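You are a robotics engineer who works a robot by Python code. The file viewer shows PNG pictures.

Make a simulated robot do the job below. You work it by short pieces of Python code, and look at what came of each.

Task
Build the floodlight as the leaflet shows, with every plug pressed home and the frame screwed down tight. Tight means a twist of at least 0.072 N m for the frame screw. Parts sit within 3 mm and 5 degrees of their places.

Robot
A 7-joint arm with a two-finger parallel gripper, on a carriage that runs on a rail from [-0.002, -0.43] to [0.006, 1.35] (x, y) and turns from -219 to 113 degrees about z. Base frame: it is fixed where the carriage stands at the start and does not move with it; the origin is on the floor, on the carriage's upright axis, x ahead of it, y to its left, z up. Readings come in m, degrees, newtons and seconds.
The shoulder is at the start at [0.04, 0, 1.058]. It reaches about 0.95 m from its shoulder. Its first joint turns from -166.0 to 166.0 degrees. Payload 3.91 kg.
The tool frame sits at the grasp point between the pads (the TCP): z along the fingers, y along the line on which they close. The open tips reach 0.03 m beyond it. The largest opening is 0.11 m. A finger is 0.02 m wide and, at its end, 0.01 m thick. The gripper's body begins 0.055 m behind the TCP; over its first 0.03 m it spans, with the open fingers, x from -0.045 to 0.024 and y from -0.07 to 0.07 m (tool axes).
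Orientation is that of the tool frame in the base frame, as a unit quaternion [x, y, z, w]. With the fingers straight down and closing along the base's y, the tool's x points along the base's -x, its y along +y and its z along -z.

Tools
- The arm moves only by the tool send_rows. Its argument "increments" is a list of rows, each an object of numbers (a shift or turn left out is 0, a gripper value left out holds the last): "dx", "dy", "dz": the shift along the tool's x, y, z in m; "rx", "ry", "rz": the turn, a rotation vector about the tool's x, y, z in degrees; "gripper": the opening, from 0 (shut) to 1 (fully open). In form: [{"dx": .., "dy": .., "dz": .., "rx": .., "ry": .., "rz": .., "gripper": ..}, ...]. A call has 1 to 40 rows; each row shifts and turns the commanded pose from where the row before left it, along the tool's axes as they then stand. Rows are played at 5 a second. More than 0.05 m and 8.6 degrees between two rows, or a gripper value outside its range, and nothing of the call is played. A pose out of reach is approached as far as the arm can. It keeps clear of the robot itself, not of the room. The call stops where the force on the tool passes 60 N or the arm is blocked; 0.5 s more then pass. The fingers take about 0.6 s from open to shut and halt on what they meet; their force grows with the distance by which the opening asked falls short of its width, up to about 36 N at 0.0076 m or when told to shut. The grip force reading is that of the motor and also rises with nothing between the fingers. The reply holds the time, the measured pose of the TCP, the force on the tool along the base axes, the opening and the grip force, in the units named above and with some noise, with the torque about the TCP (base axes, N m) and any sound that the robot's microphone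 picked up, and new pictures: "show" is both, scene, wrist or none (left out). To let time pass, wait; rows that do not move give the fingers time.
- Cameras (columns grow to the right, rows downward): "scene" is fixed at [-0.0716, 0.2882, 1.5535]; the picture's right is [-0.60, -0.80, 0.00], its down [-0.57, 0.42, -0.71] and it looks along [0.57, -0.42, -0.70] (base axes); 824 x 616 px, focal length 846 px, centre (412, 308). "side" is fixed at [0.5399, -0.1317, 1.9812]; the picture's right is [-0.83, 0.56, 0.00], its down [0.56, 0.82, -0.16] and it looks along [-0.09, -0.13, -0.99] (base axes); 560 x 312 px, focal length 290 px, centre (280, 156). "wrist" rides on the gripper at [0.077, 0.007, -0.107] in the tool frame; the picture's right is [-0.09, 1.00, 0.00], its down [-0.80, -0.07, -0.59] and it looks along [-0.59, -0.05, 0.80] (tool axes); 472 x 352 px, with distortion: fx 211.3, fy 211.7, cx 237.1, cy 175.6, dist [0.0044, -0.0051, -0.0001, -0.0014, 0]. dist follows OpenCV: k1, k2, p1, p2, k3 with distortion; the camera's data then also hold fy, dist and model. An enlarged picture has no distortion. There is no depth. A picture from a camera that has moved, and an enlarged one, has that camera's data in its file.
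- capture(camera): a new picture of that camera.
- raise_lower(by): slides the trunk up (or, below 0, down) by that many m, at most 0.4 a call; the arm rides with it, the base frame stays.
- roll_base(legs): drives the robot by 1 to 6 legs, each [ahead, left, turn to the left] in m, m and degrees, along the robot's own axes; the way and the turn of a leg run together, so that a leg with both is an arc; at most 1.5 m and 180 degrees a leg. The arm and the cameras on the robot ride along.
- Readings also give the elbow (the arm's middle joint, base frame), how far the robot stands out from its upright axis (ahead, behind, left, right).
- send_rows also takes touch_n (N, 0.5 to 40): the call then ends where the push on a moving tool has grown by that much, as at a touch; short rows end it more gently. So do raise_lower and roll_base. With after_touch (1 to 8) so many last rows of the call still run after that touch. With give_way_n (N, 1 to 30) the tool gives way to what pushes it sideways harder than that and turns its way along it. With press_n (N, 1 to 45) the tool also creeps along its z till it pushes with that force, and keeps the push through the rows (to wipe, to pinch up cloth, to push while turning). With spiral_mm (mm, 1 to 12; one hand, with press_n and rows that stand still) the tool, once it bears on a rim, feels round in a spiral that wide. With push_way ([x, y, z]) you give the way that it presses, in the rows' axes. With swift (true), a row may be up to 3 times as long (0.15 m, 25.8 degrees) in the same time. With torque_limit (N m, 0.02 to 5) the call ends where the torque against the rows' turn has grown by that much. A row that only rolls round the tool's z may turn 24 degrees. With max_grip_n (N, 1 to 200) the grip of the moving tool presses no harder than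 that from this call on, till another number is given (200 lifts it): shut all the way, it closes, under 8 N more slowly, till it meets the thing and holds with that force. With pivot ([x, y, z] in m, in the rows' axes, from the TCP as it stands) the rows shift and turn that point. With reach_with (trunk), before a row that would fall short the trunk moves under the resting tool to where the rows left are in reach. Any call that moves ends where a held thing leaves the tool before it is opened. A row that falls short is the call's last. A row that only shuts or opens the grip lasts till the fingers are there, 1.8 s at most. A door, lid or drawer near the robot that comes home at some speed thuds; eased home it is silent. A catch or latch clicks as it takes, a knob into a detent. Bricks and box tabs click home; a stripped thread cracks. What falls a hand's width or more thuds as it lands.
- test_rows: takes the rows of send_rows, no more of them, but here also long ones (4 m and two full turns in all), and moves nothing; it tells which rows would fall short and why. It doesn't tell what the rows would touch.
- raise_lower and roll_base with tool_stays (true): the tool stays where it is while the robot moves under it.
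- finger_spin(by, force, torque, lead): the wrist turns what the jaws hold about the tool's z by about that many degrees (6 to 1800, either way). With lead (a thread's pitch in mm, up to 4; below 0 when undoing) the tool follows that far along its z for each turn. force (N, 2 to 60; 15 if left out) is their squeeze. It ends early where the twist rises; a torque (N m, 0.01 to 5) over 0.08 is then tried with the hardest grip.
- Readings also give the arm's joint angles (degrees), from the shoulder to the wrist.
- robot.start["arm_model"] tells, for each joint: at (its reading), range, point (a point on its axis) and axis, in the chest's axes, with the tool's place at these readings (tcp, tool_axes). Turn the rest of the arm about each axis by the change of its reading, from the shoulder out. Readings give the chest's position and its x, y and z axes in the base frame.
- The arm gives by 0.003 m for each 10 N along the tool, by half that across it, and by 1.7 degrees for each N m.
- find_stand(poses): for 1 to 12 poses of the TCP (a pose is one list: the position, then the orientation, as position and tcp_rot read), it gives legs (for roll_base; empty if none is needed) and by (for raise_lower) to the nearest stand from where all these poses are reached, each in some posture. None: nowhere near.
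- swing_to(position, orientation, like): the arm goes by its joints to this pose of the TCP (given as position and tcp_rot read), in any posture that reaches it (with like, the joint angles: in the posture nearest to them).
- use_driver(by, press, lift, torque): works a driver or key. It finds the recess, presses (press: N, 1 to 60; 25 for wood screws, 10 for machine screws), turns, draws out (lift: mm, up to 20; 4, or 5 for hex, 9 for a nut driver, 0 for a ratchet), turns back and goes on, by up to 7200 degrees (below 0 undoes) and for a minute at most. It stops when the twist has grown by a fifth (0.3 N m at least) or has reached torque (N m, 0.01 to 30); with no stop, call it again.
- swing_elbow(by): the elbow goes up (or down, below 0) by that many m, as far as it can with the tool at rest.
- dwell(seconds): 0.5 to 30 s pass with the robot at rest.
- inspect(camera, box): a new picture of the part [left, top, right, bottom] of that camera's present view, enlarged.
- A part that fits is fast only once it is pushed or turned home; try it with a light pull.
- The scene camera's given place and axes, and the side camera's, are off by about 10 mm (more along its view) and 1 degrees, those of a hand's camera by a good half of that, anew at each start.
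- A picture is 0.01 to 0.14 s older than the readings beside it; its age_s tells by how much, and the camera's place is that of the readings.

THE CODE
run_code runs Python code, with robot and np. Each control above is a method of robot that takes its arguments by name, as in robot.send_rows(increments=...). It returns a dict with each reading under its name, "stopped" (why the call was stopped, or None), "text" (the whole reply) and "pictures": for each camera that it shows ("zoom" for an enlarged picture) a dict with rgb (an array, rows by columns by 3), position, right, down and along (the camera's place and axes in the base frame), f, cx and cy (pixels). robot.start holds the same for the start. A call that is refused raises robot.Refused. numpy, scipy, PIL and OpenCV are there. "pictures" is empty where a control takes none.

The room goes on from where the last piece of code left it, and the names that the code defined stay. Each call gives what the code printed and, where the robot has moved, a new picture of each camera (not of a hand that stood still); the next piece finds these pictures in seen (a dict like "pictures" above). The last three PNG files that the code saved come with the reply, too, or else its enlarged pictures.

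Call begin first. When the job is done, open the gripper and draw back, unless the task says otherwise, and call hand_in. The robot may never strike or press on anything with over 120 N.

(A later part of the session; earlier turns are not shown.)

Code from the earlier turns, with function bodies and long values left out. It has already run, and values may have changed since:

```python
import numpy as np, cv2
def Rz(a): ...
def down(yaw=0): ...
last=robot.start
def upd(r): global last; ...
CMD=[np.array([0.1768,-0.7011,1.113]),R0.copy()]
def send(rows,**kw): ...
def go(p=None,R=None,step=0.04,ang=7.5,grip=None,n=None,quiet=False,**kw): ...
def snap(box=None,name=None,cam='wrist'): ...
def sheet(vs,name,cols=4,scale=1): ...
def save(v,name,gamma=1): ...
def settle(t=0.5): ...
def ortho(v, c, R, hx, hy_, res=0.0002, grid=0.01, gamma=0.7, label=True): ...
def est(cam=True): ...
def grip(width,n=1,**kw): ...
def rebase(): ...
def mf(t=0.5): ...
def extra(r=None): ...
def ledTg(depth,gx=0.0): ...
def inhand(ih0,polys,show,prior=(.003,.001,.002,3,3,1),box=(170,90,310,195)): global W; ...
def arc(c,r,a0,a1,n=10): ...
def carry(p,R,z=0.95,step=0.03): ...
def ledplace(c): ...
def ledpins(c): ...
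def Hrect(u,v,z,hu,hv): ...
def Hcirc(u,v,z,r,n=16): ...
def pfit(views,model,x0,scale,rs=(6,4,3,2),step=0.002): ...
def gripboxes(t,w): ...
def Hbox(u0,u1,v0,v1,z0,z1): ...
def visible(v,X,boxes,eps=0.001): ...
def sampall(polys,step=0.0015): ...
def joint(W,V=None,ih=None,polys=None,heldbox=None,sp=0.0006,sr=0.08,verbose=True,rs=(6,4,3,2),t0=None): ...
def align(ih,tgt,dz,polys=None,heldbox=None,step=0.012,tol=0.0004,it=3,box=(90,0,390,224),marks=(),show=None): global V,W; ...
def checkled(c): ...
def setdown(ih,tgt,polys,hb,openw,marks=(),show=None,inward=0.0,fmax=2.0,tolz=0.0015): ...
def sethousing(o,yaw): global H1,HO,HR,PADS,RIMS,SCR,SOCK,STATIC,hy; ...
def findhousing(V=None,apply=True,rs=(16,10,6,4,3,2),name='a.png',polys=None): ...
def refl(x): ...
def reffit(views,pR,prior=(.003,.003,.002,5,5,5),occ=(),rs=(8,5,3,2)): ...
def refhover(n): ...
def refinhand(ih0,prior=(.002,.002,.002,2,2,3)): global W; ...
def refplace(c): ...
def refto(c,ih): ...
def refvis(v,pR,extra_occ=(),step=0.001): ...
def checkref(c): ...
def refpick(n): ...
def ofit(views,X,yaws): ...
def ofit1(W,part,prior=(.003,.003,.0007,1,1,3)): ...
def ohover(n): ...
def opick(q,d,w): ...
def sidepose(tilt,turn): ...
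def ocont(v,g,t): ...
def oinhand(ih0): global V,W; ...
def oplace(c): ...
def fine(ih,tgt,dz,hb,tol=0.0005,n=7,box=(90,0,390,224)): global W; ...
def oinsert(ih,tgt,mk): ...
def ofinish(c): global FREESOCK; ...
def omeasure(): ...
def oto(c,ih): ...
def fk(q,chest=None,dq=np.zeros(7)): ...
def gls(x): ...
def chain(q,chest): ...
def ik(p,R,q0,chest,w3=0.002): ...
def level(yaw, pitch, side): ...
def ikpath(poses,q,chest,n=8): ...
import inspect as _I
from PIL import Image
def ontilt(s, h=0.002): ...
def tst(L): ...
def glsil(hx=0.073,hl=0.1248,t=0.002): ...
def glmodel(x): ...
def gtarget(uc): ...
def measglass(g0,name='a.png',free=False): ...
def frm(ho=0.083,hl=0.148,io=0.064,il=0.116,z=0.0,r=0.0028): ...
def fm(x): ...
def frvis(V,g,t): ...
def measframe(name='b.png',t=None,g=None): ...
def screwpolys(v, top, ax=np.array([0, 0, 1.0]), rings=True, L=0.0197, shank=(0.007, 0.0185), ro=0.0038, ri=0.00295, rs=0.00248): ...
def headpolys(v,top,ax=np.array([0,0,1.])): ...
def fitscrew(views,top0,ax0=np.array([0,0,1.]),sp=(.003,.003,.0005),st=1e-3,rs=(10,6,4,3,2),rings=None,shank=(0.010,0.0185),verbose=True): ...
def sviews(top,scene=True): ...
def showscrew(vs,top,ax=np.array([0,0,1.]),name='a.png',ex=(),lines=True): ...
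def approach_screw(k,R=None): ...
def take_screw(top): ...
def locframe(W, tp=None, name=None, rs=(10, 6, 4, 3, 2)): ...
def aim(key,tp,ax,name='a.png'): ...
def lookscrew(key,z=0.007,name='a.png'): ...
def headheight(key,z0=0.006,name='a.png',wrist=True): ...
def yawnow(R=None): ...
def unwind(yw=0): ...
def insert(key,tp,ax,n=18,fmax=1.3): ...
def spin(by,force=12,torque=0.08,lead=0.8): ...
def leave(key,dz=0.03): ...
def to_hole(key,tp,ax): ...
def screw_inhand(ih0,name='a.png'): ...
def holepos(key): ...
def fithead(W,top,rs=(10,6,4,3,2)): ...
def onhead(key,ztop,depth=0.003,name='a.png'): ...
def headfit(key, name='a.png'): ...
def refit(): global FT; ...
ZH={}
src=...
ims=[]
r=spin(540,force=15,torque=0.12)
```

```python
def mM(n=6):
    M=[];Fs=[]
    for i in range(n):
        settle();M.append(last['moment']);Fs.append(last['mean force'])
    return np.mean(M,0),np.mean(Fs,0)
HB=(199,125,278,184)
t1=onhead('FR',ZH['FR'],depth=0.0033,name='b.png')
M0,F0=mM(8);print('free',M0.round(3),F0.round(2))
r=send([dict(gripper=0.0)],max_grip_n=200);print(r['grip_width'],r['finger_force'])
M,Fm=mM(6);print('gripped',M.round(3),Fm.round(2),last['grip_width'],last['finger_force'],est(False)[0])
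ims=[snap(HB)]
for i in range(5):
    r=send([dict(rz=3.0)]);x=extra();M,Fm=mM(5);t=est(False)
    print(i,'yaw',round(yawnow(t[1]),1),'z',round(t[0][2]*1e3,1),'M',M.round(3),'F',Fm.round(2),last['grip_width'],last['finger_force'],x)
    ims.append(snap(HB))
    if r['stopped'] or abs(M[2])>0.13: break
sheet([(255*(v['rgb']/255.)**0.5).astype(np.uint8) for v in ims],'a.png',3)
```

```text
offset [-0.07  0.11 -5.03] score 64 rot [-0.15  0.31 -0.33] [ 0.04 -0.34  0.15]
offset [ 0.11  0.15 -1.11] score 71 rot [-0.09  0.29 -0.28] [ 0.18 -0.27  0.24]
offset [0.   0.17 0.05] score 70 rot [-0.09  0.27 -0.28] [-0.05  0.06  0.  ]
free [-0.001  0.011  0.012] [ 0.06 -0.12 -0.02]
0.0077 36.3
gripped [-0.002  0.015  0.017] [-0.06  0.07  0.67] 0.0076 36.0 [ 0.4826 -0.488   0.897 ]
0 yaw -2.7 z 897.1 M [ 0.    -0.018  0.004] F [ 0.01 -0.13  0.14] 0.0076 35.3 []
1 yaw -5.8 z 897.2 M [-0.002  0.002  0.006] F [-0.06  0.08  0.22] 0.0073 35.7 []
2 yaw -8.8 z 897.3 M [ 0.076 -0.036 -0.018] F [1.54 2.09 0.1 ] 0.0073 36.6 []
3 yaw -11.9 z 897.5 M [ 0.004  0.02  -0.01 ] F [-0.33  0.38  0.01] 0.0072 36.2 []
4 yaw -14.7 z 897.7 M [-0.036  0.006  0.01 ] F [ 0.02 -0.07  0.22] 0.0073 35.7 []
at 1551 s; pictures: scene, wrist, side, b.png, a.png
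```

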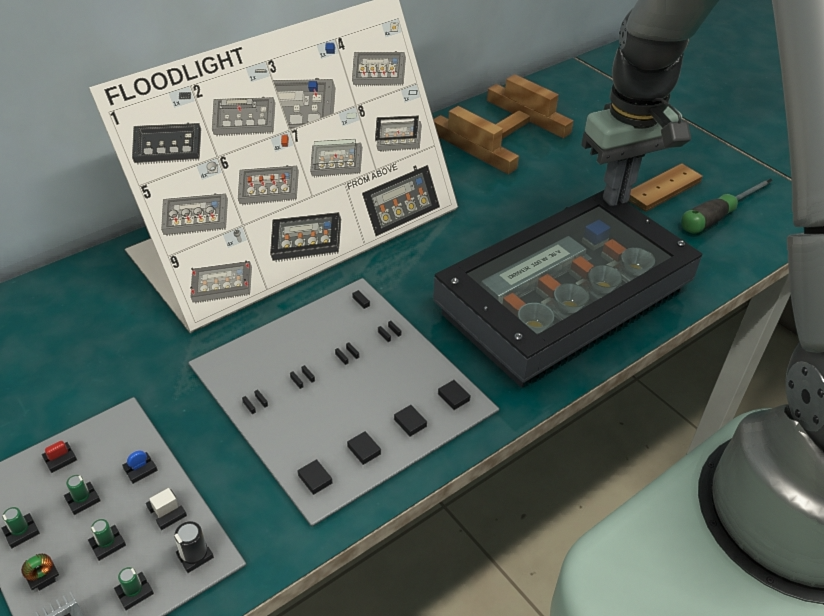

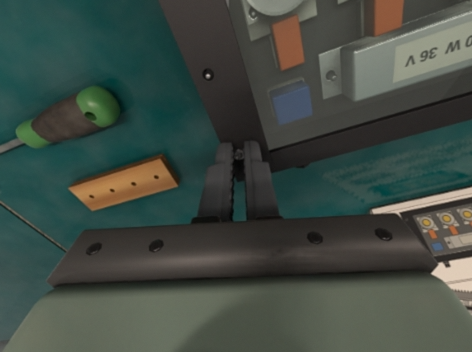

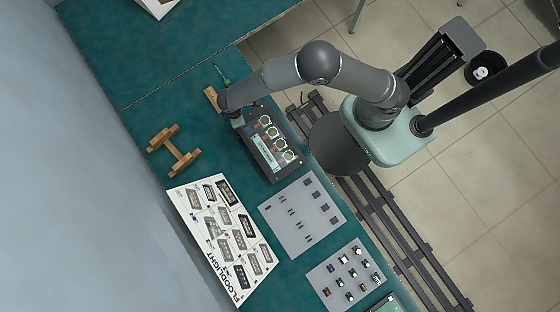

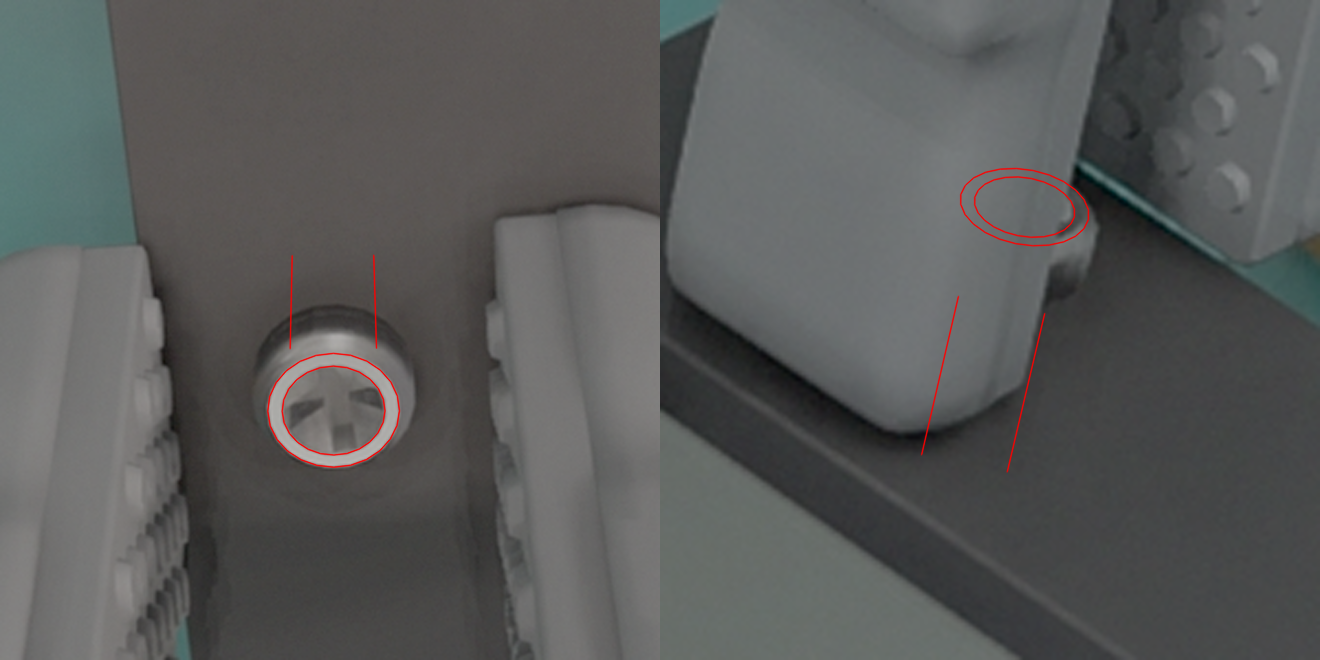

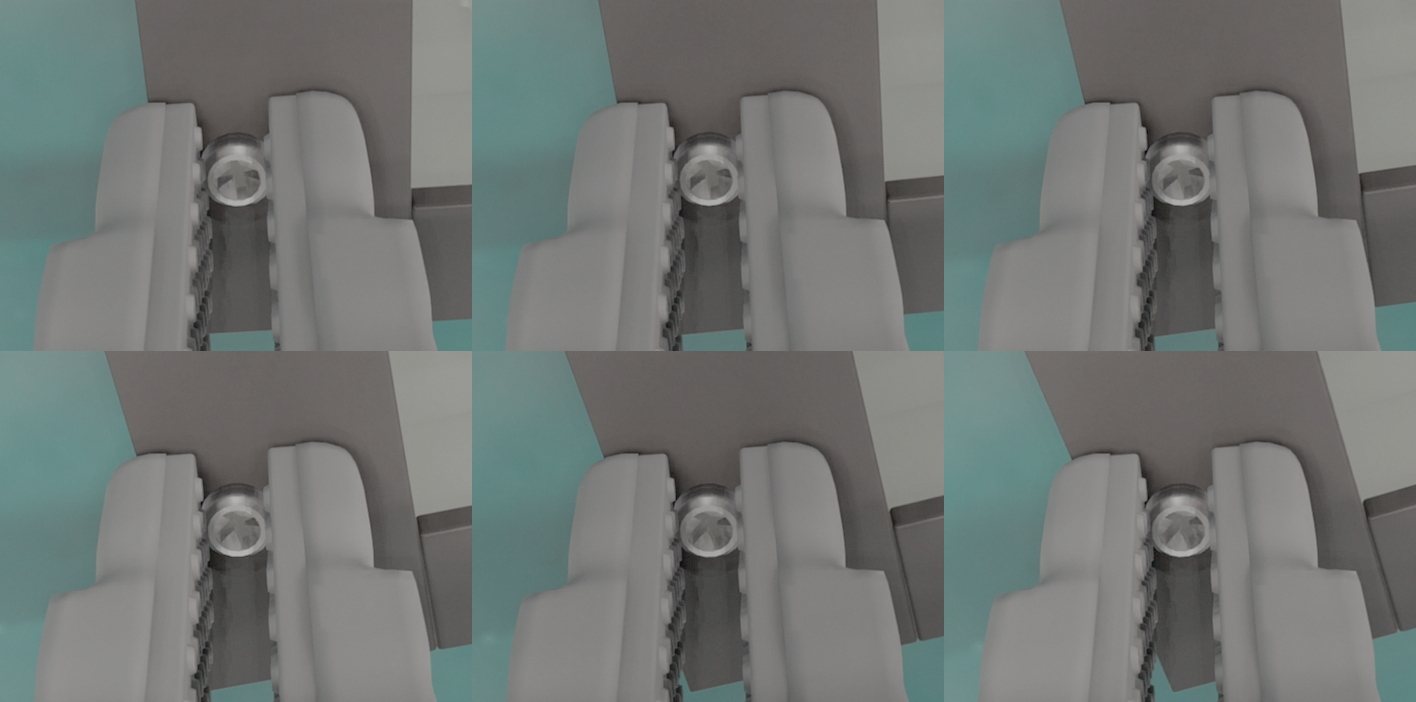

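```python
def short(r):
    skip=('tcp_rot','elbow','trunk','robot x','stands','chest','joint');return ' | '.join(l for l in r['text'].split('\n') if not l.startswith(skip))
for tl in(0.08,0.11,0.15,0.20):
    y0=yawnow(est(False)[1])
    r=upd(robot.send_rows(increments=[dict(rz=3.0)]*7,torque_limit=tl));print(tl,short(r));rebase()
    print('   turned',round(y0-yawnow(),1),'Mz after',last['moment'])
    if not r['stopped']: break
v=snap(HB);save(v,'a.png',0.5)
```

```text
0.08 time: 1551.3 | position: [0.4823, -0.4893, 0.8974] | ft_force: [-0.1, -0.1, -0.2] | moment: [0.01, 0.01, 0.02] | grip_width: 0.0076 | finger_force: 36.0 | stopped in row 2: the torque grew by the amount asked; the commanded pose is now the measured one
   turned 1.0 Mz after [0.0, 0.01, 0.02]
0.11 time: 1554.3 | position: [0.4823, -0.4894, 0.8973] | ft_force: [0.2, 0.1, 0.3] | moment: [-0.01, 0.05, -0.01] | grip_width: 0.0076 | finger_force: 36.2 | stopped in row 6: the torque grew by the amount asked; the commanded pose is now the measured one
   turned 14.7 Mz after [-0.04, 0.04, -0.01]
0.15 time: 1557.3 | position: [0.4825, -0.4896, 0.8974] | ft_force: [-0.6, 0.0, -0.1] | moment: [-0.04, 0.02, 0.13] | grip_width: 0.0072 | finger_force: 35.7
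   turned 21.1 Mz after [-0.01, 0.07, 0.0]
at 1558 s; pictures: scene, wrist, side, a.png
```

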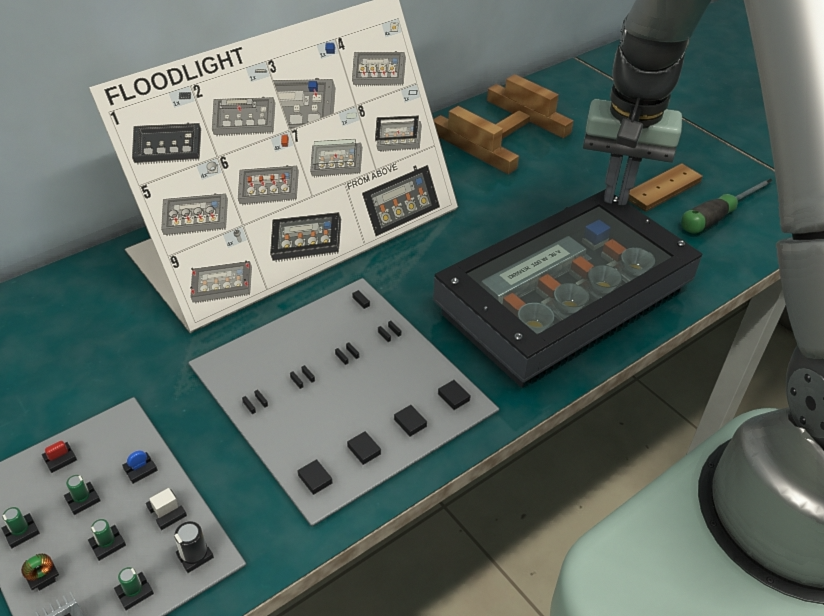

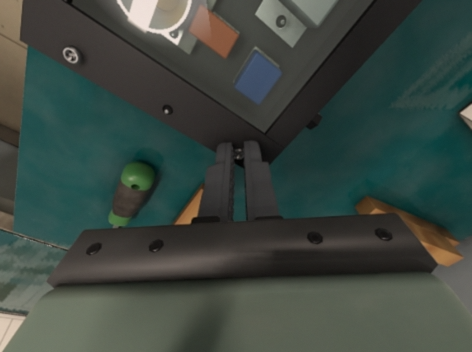

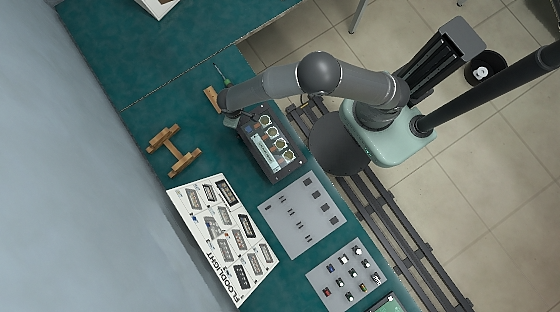

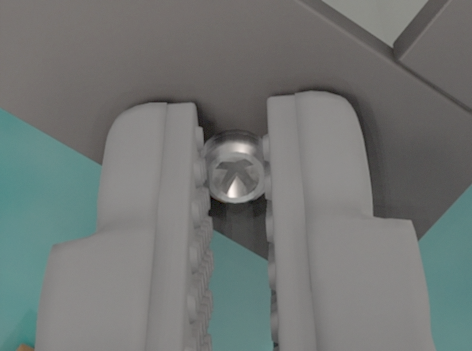

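```python
r=grip(0.018)
leave('FR',0.04)
ZH['FR'],im=headfit('FR')
t1=onhead('NL',ZH['NL'],depth=0.0033,name='b.png')
r=send([dict(gripper=0.0)],max_grip_n=200);print(r['grip_width'],r['finger_force'],mf())
def twist(tl,deg=21,per=3.0):
    y0=yawnow(est(False)[1]);n=int(round(deg/per))
    r=upd(robot.send_rows(increments=[dict(rz=per)]*n,torque_limit=tl));x=extra();m=r['moment'];st=r['stopped']
    if st is None: CMD[1]=CMD[1]@Rz(n*per);settle()
    else: rebase()
    t=est(False);a=(y0-yawnow(t[1])+30)%360-30
    print('limit',tl,'turned',round(a,1),'Mz',m[2],'F',np.array(last['mean force']),'z',round(t[0][2]*1e3,1),'w',last['grip_width'],last['finger_force'],'q7',last['joint angles'][6],st and st[:50],x or '')
    return st,a
twist(0.04,30)
```

```text
t 1558.3 p [ 0.4825 -0.4897  0.8973] rv [  0.12   0.   -51.44] F [0.6, -1.0, -0.5] M [-0.02, 0.05, -0.01] w 0.0183 gf 0.2 q [21.7, 40.9, -13.9, 102.5, 14.8, 38.4, 7.7] stop None {}
t 1561.8 p [ 0.4826 -0.4892  0.9391] rv [0.11 0.11 0.23] F [-0.6, 1.2, -0.5] M [-0.01, -0.02, 0.0] w 0.0183 gf 0.1 q [30.3, 35.9, -2.5, 102.0, 2.2, 42.3, -33.8] stop None {}
FR head top above frame mm 4.1 side -1.0 score 50
offset [-1.04  0.93 -6.68] score 64 rot [0.1  0.1  0.09] [ 0.29  0.41 -0.26]
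offset [ 0.55 -0.24 -1.34] score 74 rot [0.1  0.11 0.04] [-0.08  0.39 -0.24]
offset [ 0.45 -0.2  -0.04] score 75 rot [0.07 0.17 0.06] [-0.26 -0.16  0.  ]
0.0072 35.9 [-0.53 -1.24  0.11]
limit 0.04 turned 29.9 Mz 0.03 F [0.34 0.2  0.13] z 898.0 w 0.0073 35.9 q7 20.3 None
at 1573 s; pictures: scene, wrist, side, a.png, b.png
```

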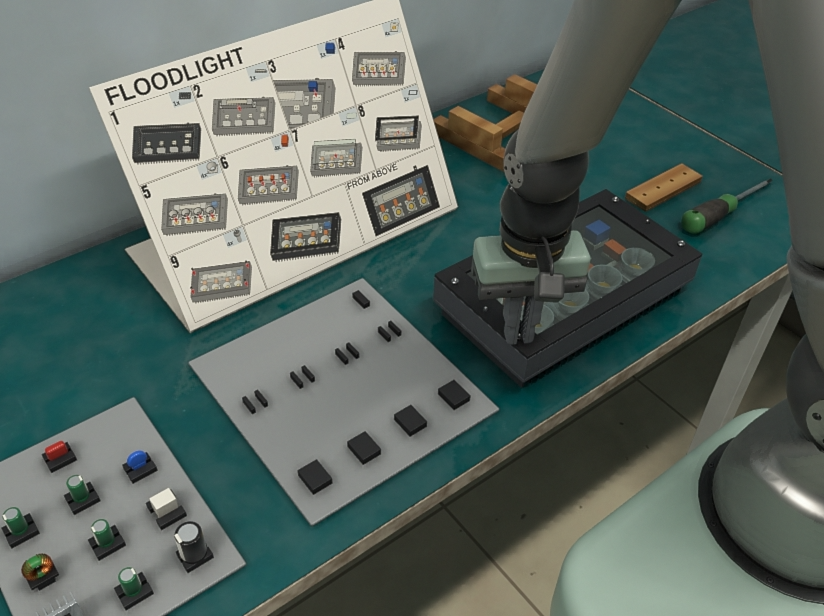

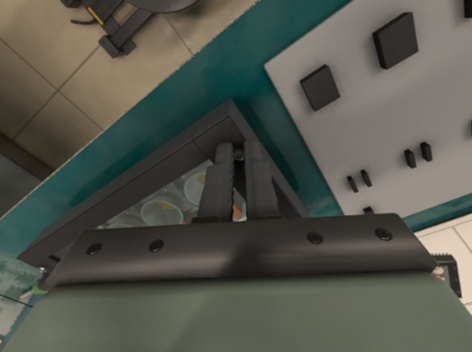

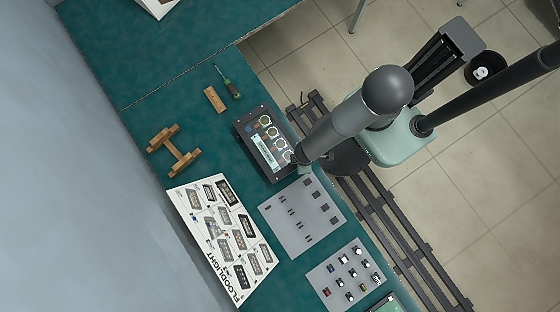

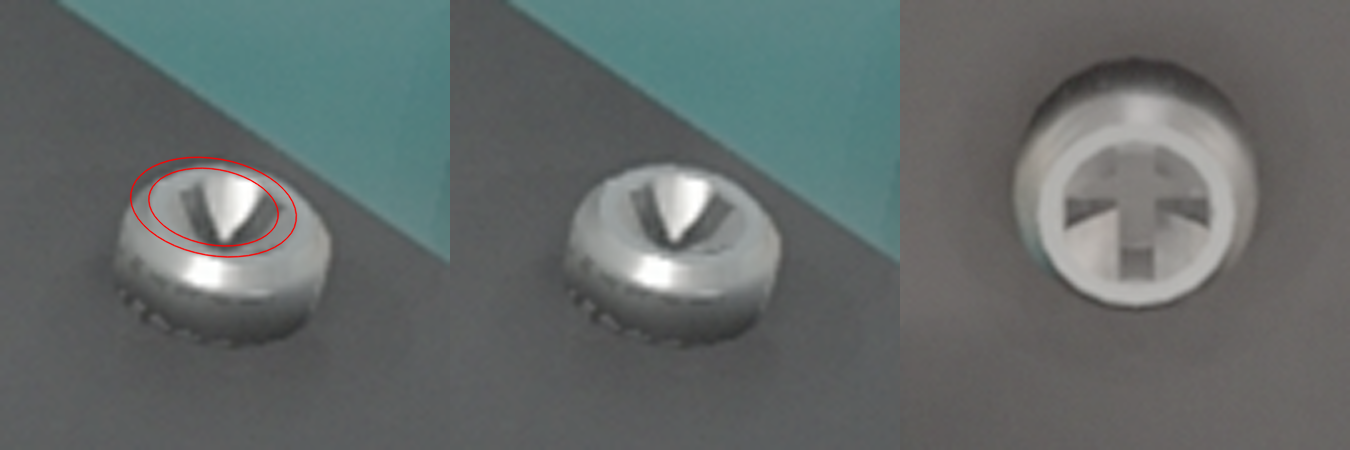

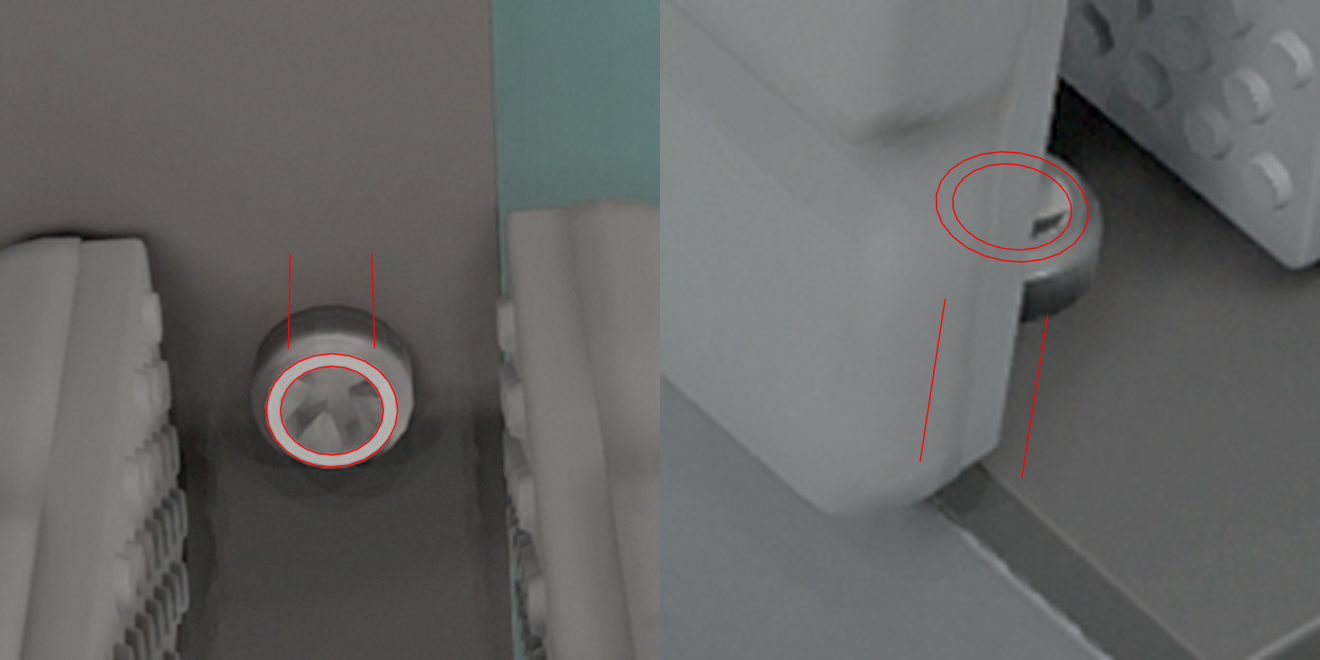

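```python
def regrip(back=170,zt=0.8974):
    send([dict(gripper=0.016/0.11)]);y0=yawnow();n=int(np.ceil(back/80))
    p=CMD[0].copy()
    for i in range(1,n+1): go(p,down(y0+back*i/n),ang=8,quiet=True)
    centre(zt);shut()
def shut():
    r=send([dict(gripper=0.0)]);f=mf();print('  shut',last['grip_width'],last['finger_force'],f.round(1))
def centre(zt,it=4):
    top=TOPNOW
    for i in range(it+1):
        settle();vs=sviews(top,False);t=vs[0]['tool'];t1,s=fithead(vs[0],top)
        d=np.r_[t1[:2]-(t[0]+0.028*t[1][:,2])[:2],zt-t[0][2]]
        if (np.abs(d[:2]).max()<0.0006 and abs(d[2])<0.0005) or i==it or s<45: break
        go(CMD[0]+d*0.6,quiet=True)
    print('  centred',(d*1e3).round(2),'score',round(s),'q7',last['joint angles'][6])
def tighten(key,maxdeg=600,tl=0.11):
    global TOPNOW
    TOPNOW=holepos(key)+[0,0,0.004];tot=0
    while tot<maxdeg:
        if last['joint angles'][6]>55: regrip()
        st,a=twist(tl,48,4.0);tot+=a
        if st: break
    print('total',round(tot));return st
st=tighten('NL')
v=snap(HB);save(v,'a.png',0.5)
```

```text
limit 0.11 turned 48.1 Mz 0.03 F [ 0.2  -0.27  0.17] z 897.8 w 0.0073 36.2 q7 55.1 None 
  centred [ 0.51  0.14 -0.32] score 76 q7 -66.0
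  shut 0.0073 35.9 [1.9 0.2 0.9]
limit 0.11 turned 48.2 Mz -0.01 F [3.53 0.76 3.19] z 897.4 w 0.0072 35.6 q7 -32.1 None 
limit 0.11 turned 47.8 Mz 0.03 F [ 3.14 -0.76  0.5 ] z 897.4 w 0.0075 35.8 q7 1.7 None 
limit 0.11 turned 47.9 Mz 0.09 F [0.17 0.22 0.31] z 897.4 w 0.0069 36.2 q7 36.0 None 
limit 0.11 turned 48.0 Mz 0.11 F [ 1.43  1.96 -0.15] z 897.3 w 0.0074 35.8 q7 70.3 None 
  centred [ 0.27 -0.59 -0.06] score 66 q7 -49.7
  shut 0.0077 36.0 [-0.  -0.2 -0.2]
limit 0.11 turned 32.3 Mz -0.03 F [-0.01 -0.06  0.46] z 897.4 w 0.0074 36.0 q7 -27.1 stopped in row 10: the torque grew by the amount a ['stopped in row 10: the torque grew by the amount asked; the commanded pose is now the measured one']
total 272
at 1618 s; pictures: scene, wrist, side, a.png
```

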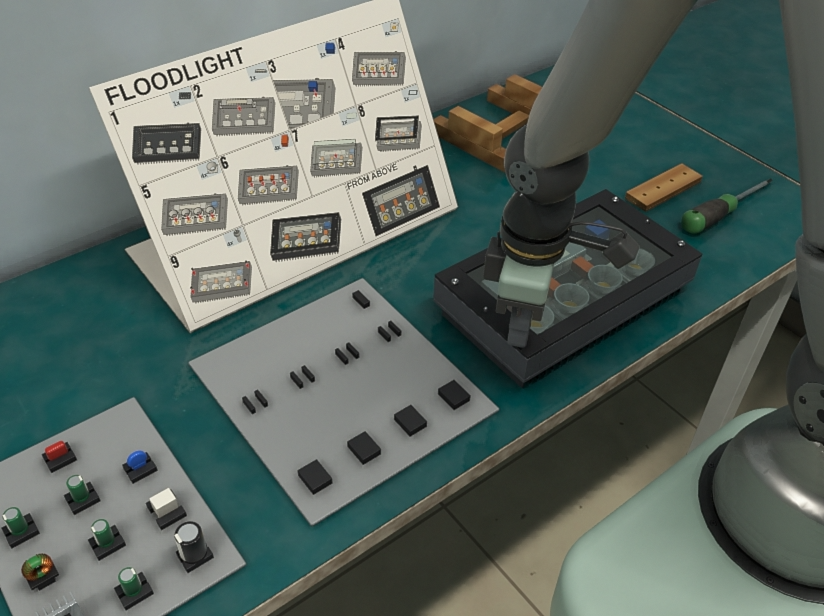

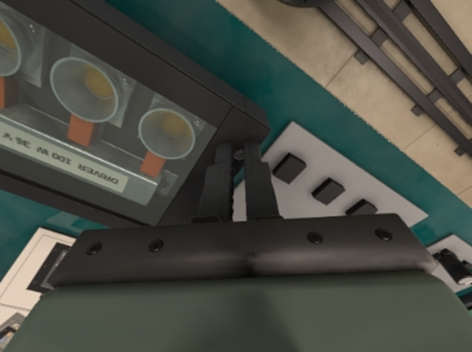

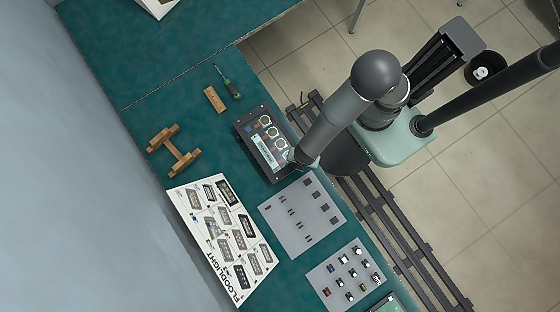

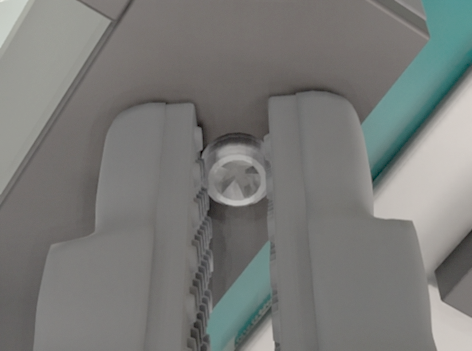

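```python
def confirm():
    if last['joint angles'][6]>10: regrip(130)
    twist(0.2,40,8.0);twist(0.2,18,3.0);twist(0.2,18,3.0)
    if last['joint angles'][6]>60: regrip(100)
    else:
        send([dict(gripper=0.014/0.11)]);shut()
    twist(0.09,18,3.0)
confirm()
r=grip(0.018)
leave('NL',0.04)
V=refit()
ZH['NL'],im=headfit('NL')
```

```text
limit 0.2 turned 40.1 Mz -0.01 F [-0.33  0.11  0.14] z 897.5 w 0.0075 36.0 q7 1.0 None 
limit 0.2 turned 17.8 Mz 0.11 F [ 0.22  0.   -0.08] z 897.4 w 0.0074 36.2 q7 13.6 None 
limit 0.2 turned 18.0 Mz 0.08 F [0.1  0.39 0.25] z 897.3 w 0.0076 35.8 q7 26.4 None 
  shut 0.008 36.2 [ 0.   0.1 -0.2]
limit 0.09 turned 17.9 Mz 0.05 F [ 0.07  0.49 -0.03] z 897.4 w 0.0072 35.8 q7 39.1 None 
t 1629.8 p [ 0.3732 -0.2124  0.8977] rv [  0.36   0.24 -56.46] F [-0.1, 0.4, -0.7] M [0.01, 0.0, 0.01] w 0.0184 gf 0.0 q [-12.4, 23.9, -13.9, 138.5, 18.4, 19.1, 39.1] stop None {}
t 1633.9 p [ 0.3736 -0.2114  0.9367] rv [ 0.   -0.23  0.11] F [0.7, 0.1, -0.4] M [-0.02, 0.0, 0.0] w 0.0184 gf 0.0 q [-4.8, 16.8, -5.2, 138.0, 3.5, 25.2, -3.2] stop None {}
efit n [(645, 814)] med px 0.39 shift [-0.17  0.14 -0.  ] [0.   0.   0.04]
frame at [ -6.16  -0.39 866.7 ] [ 0.    0.   -0.06]
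NL head top above frame mm 4.2 side 0.4 score 72
at 1634 s; pictures: scene, wrist, side, a.png
```

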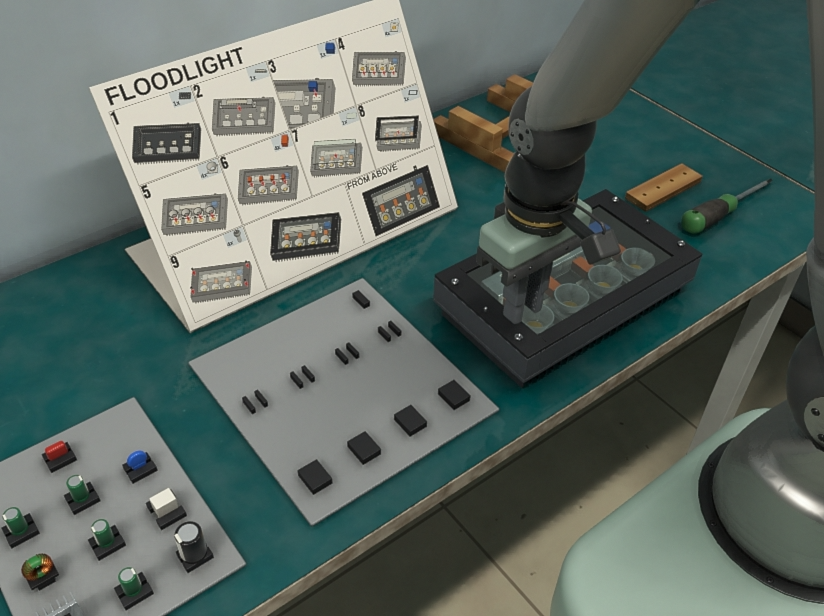

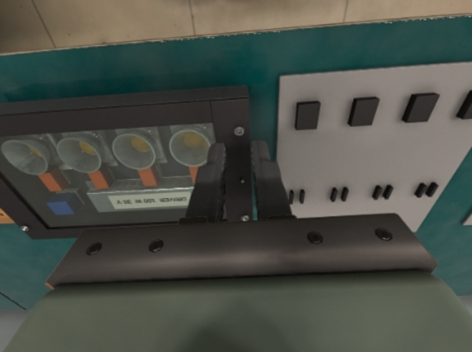

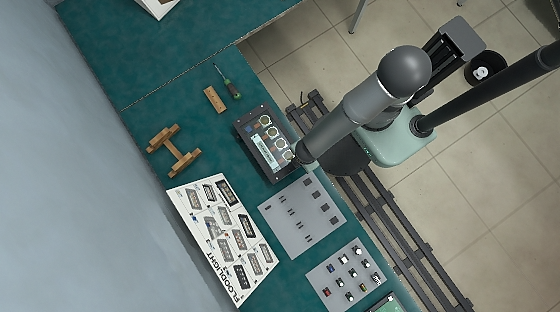

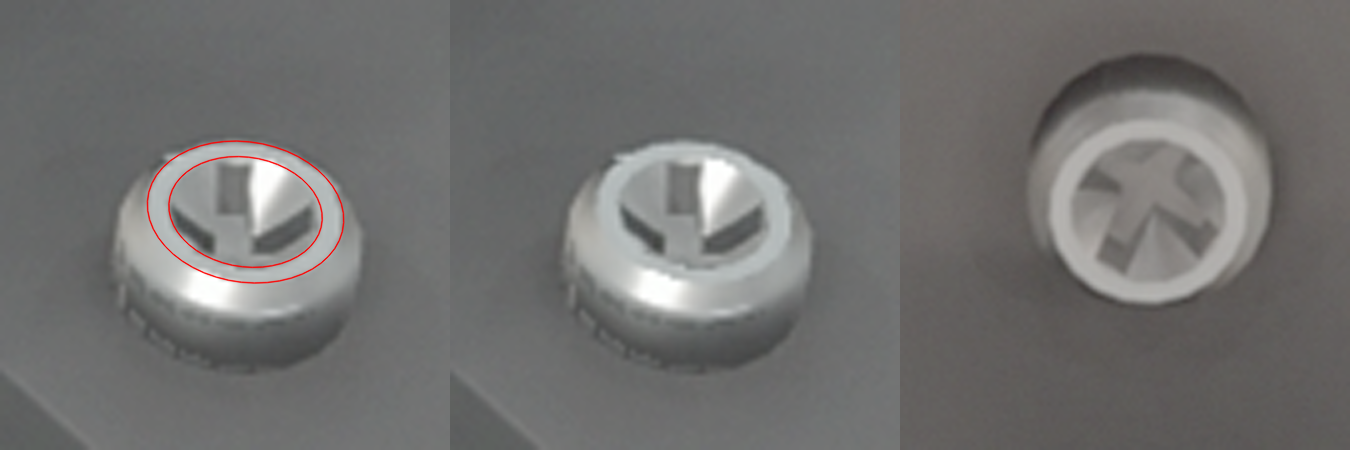

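```python
def headimg(key,z=0.004,res=0.00003,half=0.005):
    # the head's top, rectified in the base frame
    top=holepos(key)+[0,0,z];W=sviews(top,False)[0];t1,s=fithead(W,top)
    return ortho(W,t1,np.eye(3),half,half,res=res,grid=None,gamma=0.5)
t1=onhead('FL',ZH['FL'],depth=0.0034,name='b.png')
TOPNOW=holepos('FL')+[0,0,0.004]
regrip(80)
IM=[headimg('FL')];tot=0;LOG=[]
for tl in(0.035,0.05,0.065,0.08,0.095):
    for j in range(8):
        if last['joint angles'][6]>75: regrip(170)
        st,a=twist(tl,40,2.5 if tl>0.04 else 4.0);tot+=a
        if st or tl>0.04: break
    LOG.append((tl,round(tot,1),bool(st)));IM.append(headimg('FL'))
print(LOG)
sheet(IM,'a.png',3)
```

```text
offset [-1.08  0.88 -5.93] score 73 rot [-0.02 -0.12  0.13] [-0.37  0.05  0.08]
offset [ 0.59 -0.02 -1.5 ] score 66 rot [-0.03 -0.14  0.09] [-0.07  0.33  0.36]
offset [ 0.16 -0.39  0.03] score 69 rot [-0.02 -0.09  0.13] [0.13 0.14 0.29]
  centred [-0.46 -0.55 -0.48] score 59 q7 -64.2
  shut 0.0075 36.6 [ 0.4 -0.3  0.3]
limit 0.035 turned 40.1 Mz -0.05 F [-0.19 -0.39 -0.23] z 897.7 w 0.0075 36.4 q7 -33.8 None 
limit 0.035 turned 40.1 Mz 0.01 F [-0.13 -0.18  2.46] z 897.5 w 0.0075 36.0 q7 -3.2 None 
limit 0.035 turned 39.9 Mz 0.0 F [ 2.26 -1.84  0.02] z 897.3 w 0.0075 36.3 q7 27.1 None 
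limit 0.035 turned 39.8 Mz -0.03 F [ 1.87 -1.94  2.55] z 897.5 w 0.0075 36.1 q7 57.8 None 
limit 0.035 turned 30.3 Mz -0.02 F [ 0.07 -0.27 -0.06] z 897.2 w 0.0074 35.6 q7 80.6 stopped in row 9: the torque grew by the amount as ['stopped in row 9: the torque grew by the amount asked; the commanded pose is now the measured one']
  centred [ 0.21 -0.05 -0.08] score 61 q7 -49.1
  shut 0.0075 36.4 [ 0.8 -0.2  0.2]
limit 0.05 turned 5.0 Mz 0.0 F [ 0.19 -0.03 -0.14] z 897.4 w 0.0075 35.9 q7 -45.2 stopped in row 3: the torque grew by the amount as ['stopped in row 3: the torque grew by the amount asked; the commanded pose is now the measured one']
limit 0.065 turned 12.4 Mz 0.02 F [ 0.    0.1  -0.05] z 897.5 w 0.0075 36.4 q7 -35.8 stopped in row 6: the torque grew by the amount as ['stopped in row 6: the torque grew by the amount asked; the commanded pose is now the measured one']
limit 0.08 turned 4.1 Mz -0.03 F [0.02 0.02 0.21] z 897.5 w 0.0075 36.5 q7 -32.7 stopped in row 3: the torque grew by the amount as ['stopped in row 3: the torque grew by the amount asked; the commanded pose is now the measured one']
limit 0.095 turned 16.0 Mz 0.01 F [0.01 0.03 0.11] z 897.7 w 0.0075 36.0 q7 -20.6 stopped in row 8: the torque grew by the amount as ['stopped in row 8: the torque grew by the amount asked; the commanded pose is now the measured one']
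[(0.035, np.float64(190.2), True), (0.05, np.float64(195.3), True), (0.065, np.float64(207.7), True), (0.08, np.float64(211.7), True), (0.095, np.float64(227.7), True)]
at 1681 s; pictures: scene, wrist, side, b.png, a.png
```

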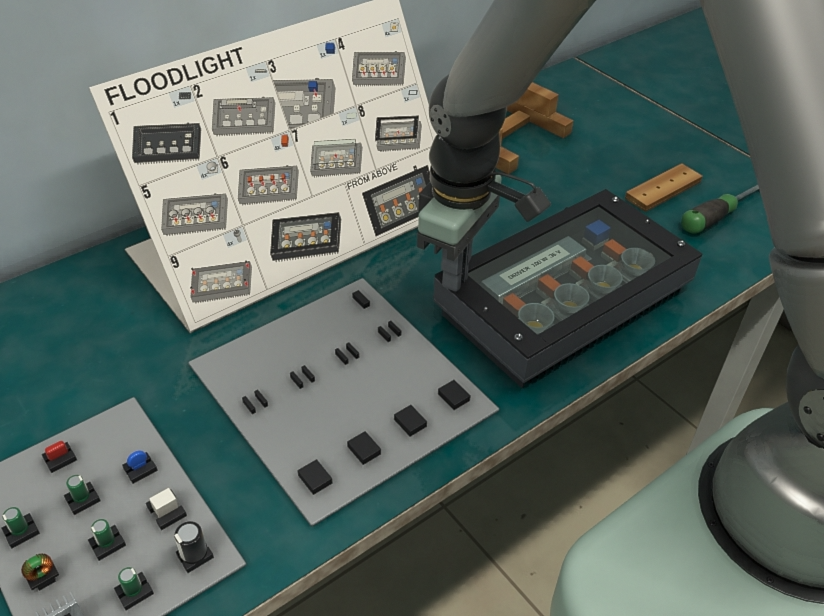

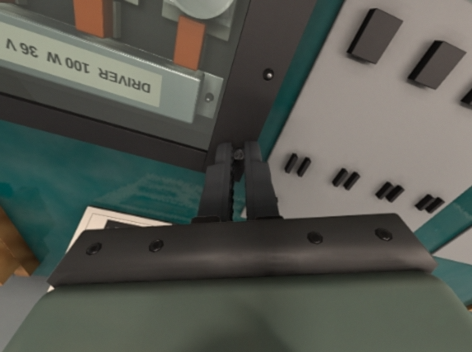

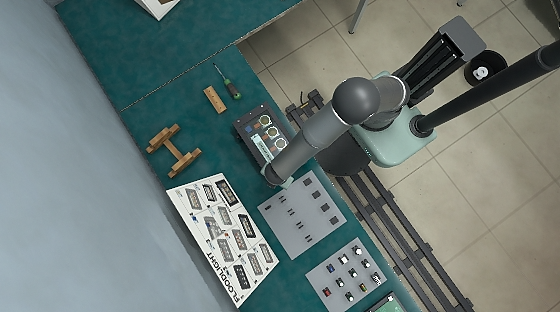

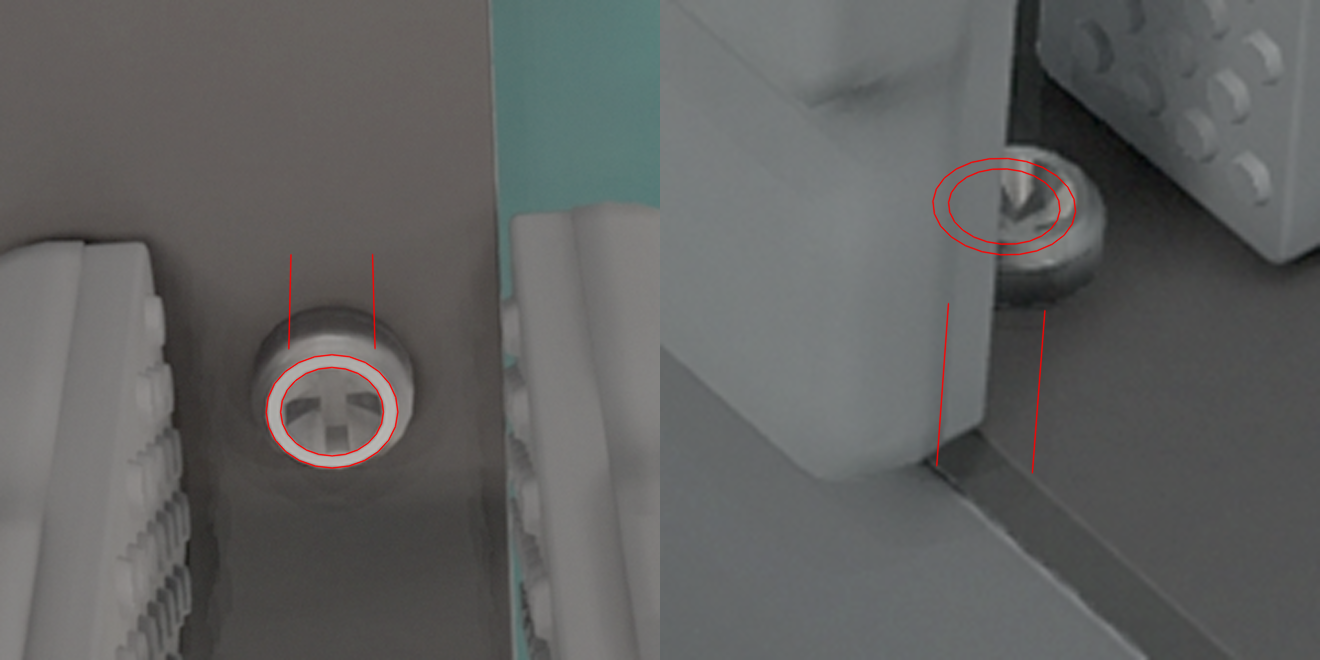

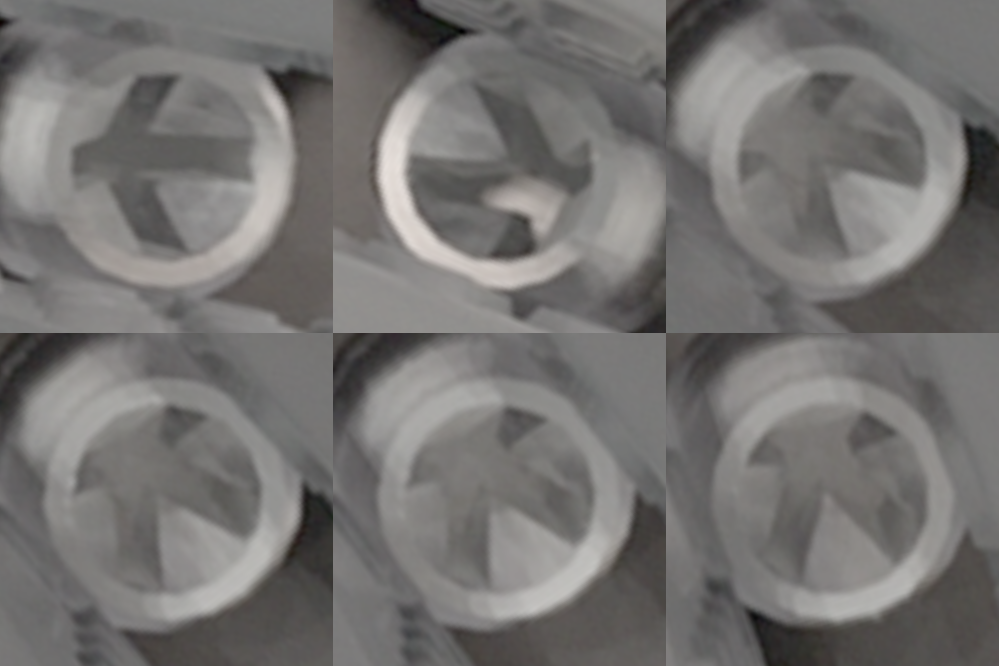

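```python
IM=IM[-1:]
for tl in(0.11,0.125,0.14,0.14,0.14):
    if last['joint angles'][6]>75: break
    st,a=twist(tl,20,2.5);tot+=a
    LOG.append((tl,round(tot,1),bool(st)));IM.append(headimg('FL'))
print(LOG)
sheet(IM,'a.png',3)
```

```text
limit 0.11 turned 5.8 Mz 0.0 F [-0.1  -0.4   0.44] z 897.4 w 0.0075 36.2 q7 -16.2 stopped in row 3: the torque grew by the amount as ['stopped in row 3: the torque grew by the amount asked; the commanded pose is now the measured one']
limit 0.125 turned 19.9 Mz 0.06 F [-0.1   0.38  0.31] z 897.4 w 0.0075 35.7 q7 -1.2 None 
limit 0.14 turned 19.9 Mz 0.14 F [ 0.1  -0.25  0.1 ] z 897.2 w 0.0074 36.4 q7 13.8 None 
limit 0.14 turned 20.1 Mz 0.11 F [-0.14 -0.59  0.1 ] z 897.7 w 0.0073 35.9 q7 29.2 None 
limit 0.14 turned 19.8 Mz 0.09 F [-1.49 -1.41  0.59] z 897.6 w 0.0073 35.9 q7 44.9 None 
[(0.035, np.float64(190.2), True), (0.05, np.float64(195.3), True), (0.065, np.float64(207.7), True), (0.08, np.float64(211.7), True), (0.095, np.float64(227.7), True), (0.11, np.float64(233.5), True), (0.125, np.float64(253.4), False), (0.14, np.float64(273.3), False), (0.14, np.float64(293.4), False), (0.14, np.float64(313.2), False)]
at 1696 s; pictures: scene, wrist, side, a.png
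```

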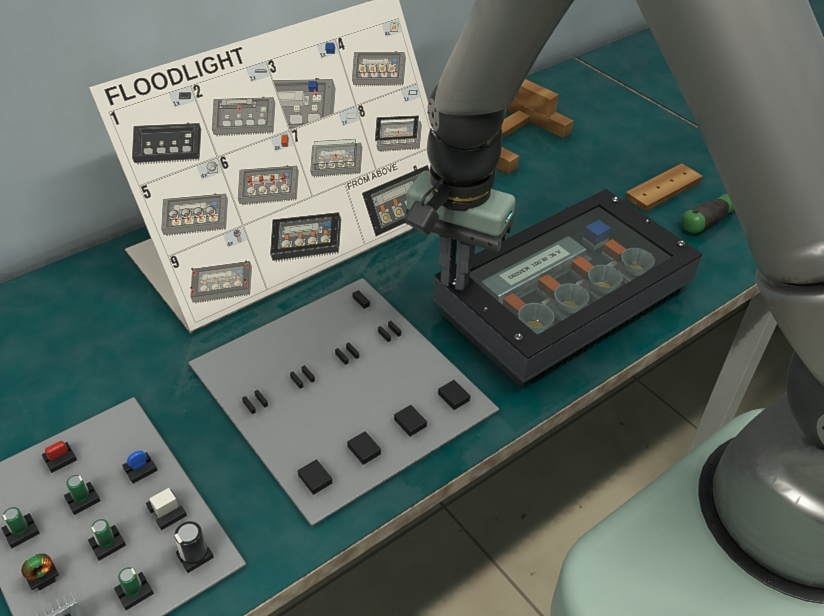

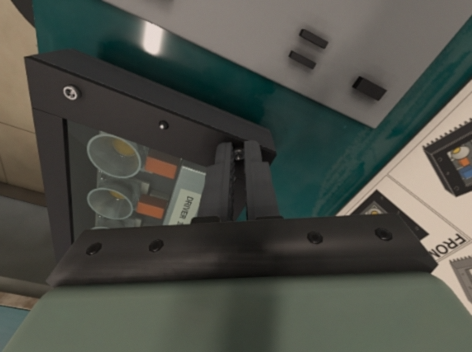

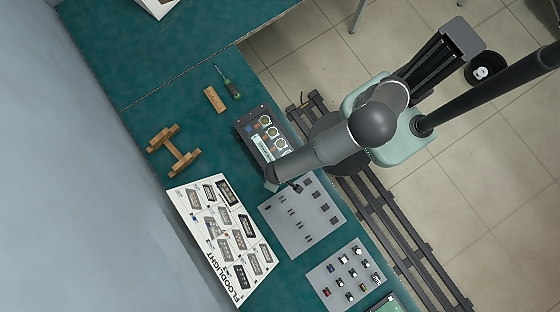

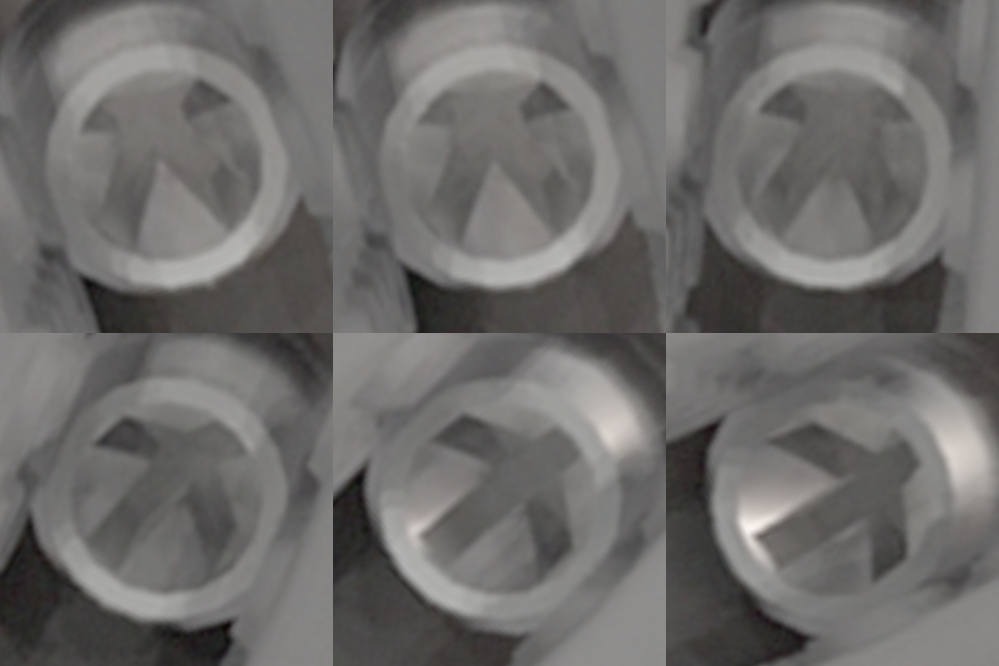

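```python
r=grip(0.018)
leave('FL',0.04)
t1=onhead('NR',ZH['NR'],depth=0.0034,name='b.png')
TOPNOW=holepos('NR')+[0,0,0.004]
regrip(60)
IM=[headimg('NR')];tot=0;LOG=[]
for tl in(0.04,0.072,0.10,0.13,0.13):
    for j in range(8):
        if last['joint angles'][6]>70: regrip(170)
        st,a=twist(tl,40 if tl<0.12 else 25,2.5 if tl>0.05 else 4.0);tot+=a
        if st or tl>0.05: break
    LOG.append((tl,round(float(tot),1),bool(st)));IM.append(headimg('NR'))
print(LOG)
sheet(IM,'a.png',3)
```

```text
t 1696.2 p [ 0.4848 -0.2119  0.8976] rv [  0.     0.   -63.34] F [0.4, 0.4, 0.1] M [0.01, 0.0, 0.02] w 0.0184 gf 0.0 q [-16.2, 34.2, -19.6, 118.1, 21.3, 31.0, 45.1] stop None {}
t 1700.0 p [ 0.4843 -0.2129  0.9383] rv [0.11 0.11 0.11] F [-0.2, 0.3, -0.3] M [0.01, 0.05, -0.01] w 0.0184 gf 0.1 q [-4.8, 27.8, -6.1, 117.7, 5.1, 34.8, -4.6] stop None {}
offset [ 0.24 -0.88 -5.94] score 73 rot [0.09 0.18 0.03] [-0.22  0.21  0.17]
offset [-0.33  0.59 -0.15] score 64 rot [0.11 0.12 0.02] [-0.18 -0.4   0.02]
offset [ 0.45  0.02 -0.08] score 78 rot [0.12 0.17 0.02] [0.08 0.1  0.62]
offset [-0.21  0.63 -0.45] score 75 rot [0.1  0.15 0.08] [ 0.12 -0.09  0.  ]
offset [-0.64 -0.16 -0.63] score 73 rot [0.12 0.16 0.02] [ 0.16  0.09 -0.55]
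offset [ 0.07 -0.75 -0.54] score 74 rot [0.12 0.18 0.03] [ 0.1  -0.04 -0.58]
offset [ 0.67  0.08 -0.59] score 71 rot [0.08 0.18 0.02] [-0.21  0.22 -0.02]
  centred [ 0.78  0.35 -0.52] score 66 q7 -90.9
  shut 0.0072 36.3 [ 0.8 -1.   0.2]
limit 0.04 turned 40.0 Mz -0.01 F [-1.47 -2.95  0.36] z 897.5 w 0.0072 36.2 q7 -62.0 None 
limit 0.04 turned 40.2 Mz -0.02 F [-2.59  1.57  0.18] z 897.9 w 0.0072 36.0 q7 -31.4 None 
limit 0.04 turned 39.7 Mz 0.0 F [-0.29  0.13  0.07] z 897.7 w 0.0072 35.9 q7 -1.1 None 
limit 0.04 turned 40.2 Mz 0.0 F [1.57 2.08 0.05] z 897.8 w 0.0072 36.1 q7 30.0 None 
limit 0.04 turned 33.2 Mz 0.05 F [ 0.06  0.79 -0.06] z 897.4 w 0.0072 36.6 q7 57.1 stopped in row 9: the torque grew by the amount as ['stopped in row 9: the torque grew by the amount asked; the commanded pose is now the measured one']
limit 0.072 turned 22.6 Mz 0.03 F [-0.16  0.07 -0.4 ] z 897.6 w 0.0072 36.3 q7 75.7 stopped in row 10: the torque grew by the amount a ['stopped in row 10: the torque grew by the amount asked; the commanded pose is now the measured one']
  centred [ 0.16 -0.01 -0.19] score 77 q7 -55.2
  shut 0.0076 36.4 [ 0.2 -0.4  0.8]
limit 0.1 turned 40.0 Mz 0.04 F [ 1.74 -2.18 -0.01] z 897.5 w 0.0076 36.0 q7 -25.3 None 
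limit 0.13 turned 24.6 Mz 0.12 F [ 2.84 -1.76  0.13] z 897.3 w 0.0077 35.7 q7 -7.6 None 
limit 0.13 turned 25.4 Mz 0.09 F [-1.79 -2.62  0.08] z 897.7 w 0.0072 36.3 q7 12.1 None 
[(0.04, 193.2, True), (0.072, 215.8, True), (0.1, 255.9, False), (0.13, 280.5, False), (0.13, 305.8, False)]
at 1765 s; pictures: scene, wrist, side, b.png, a.png
```

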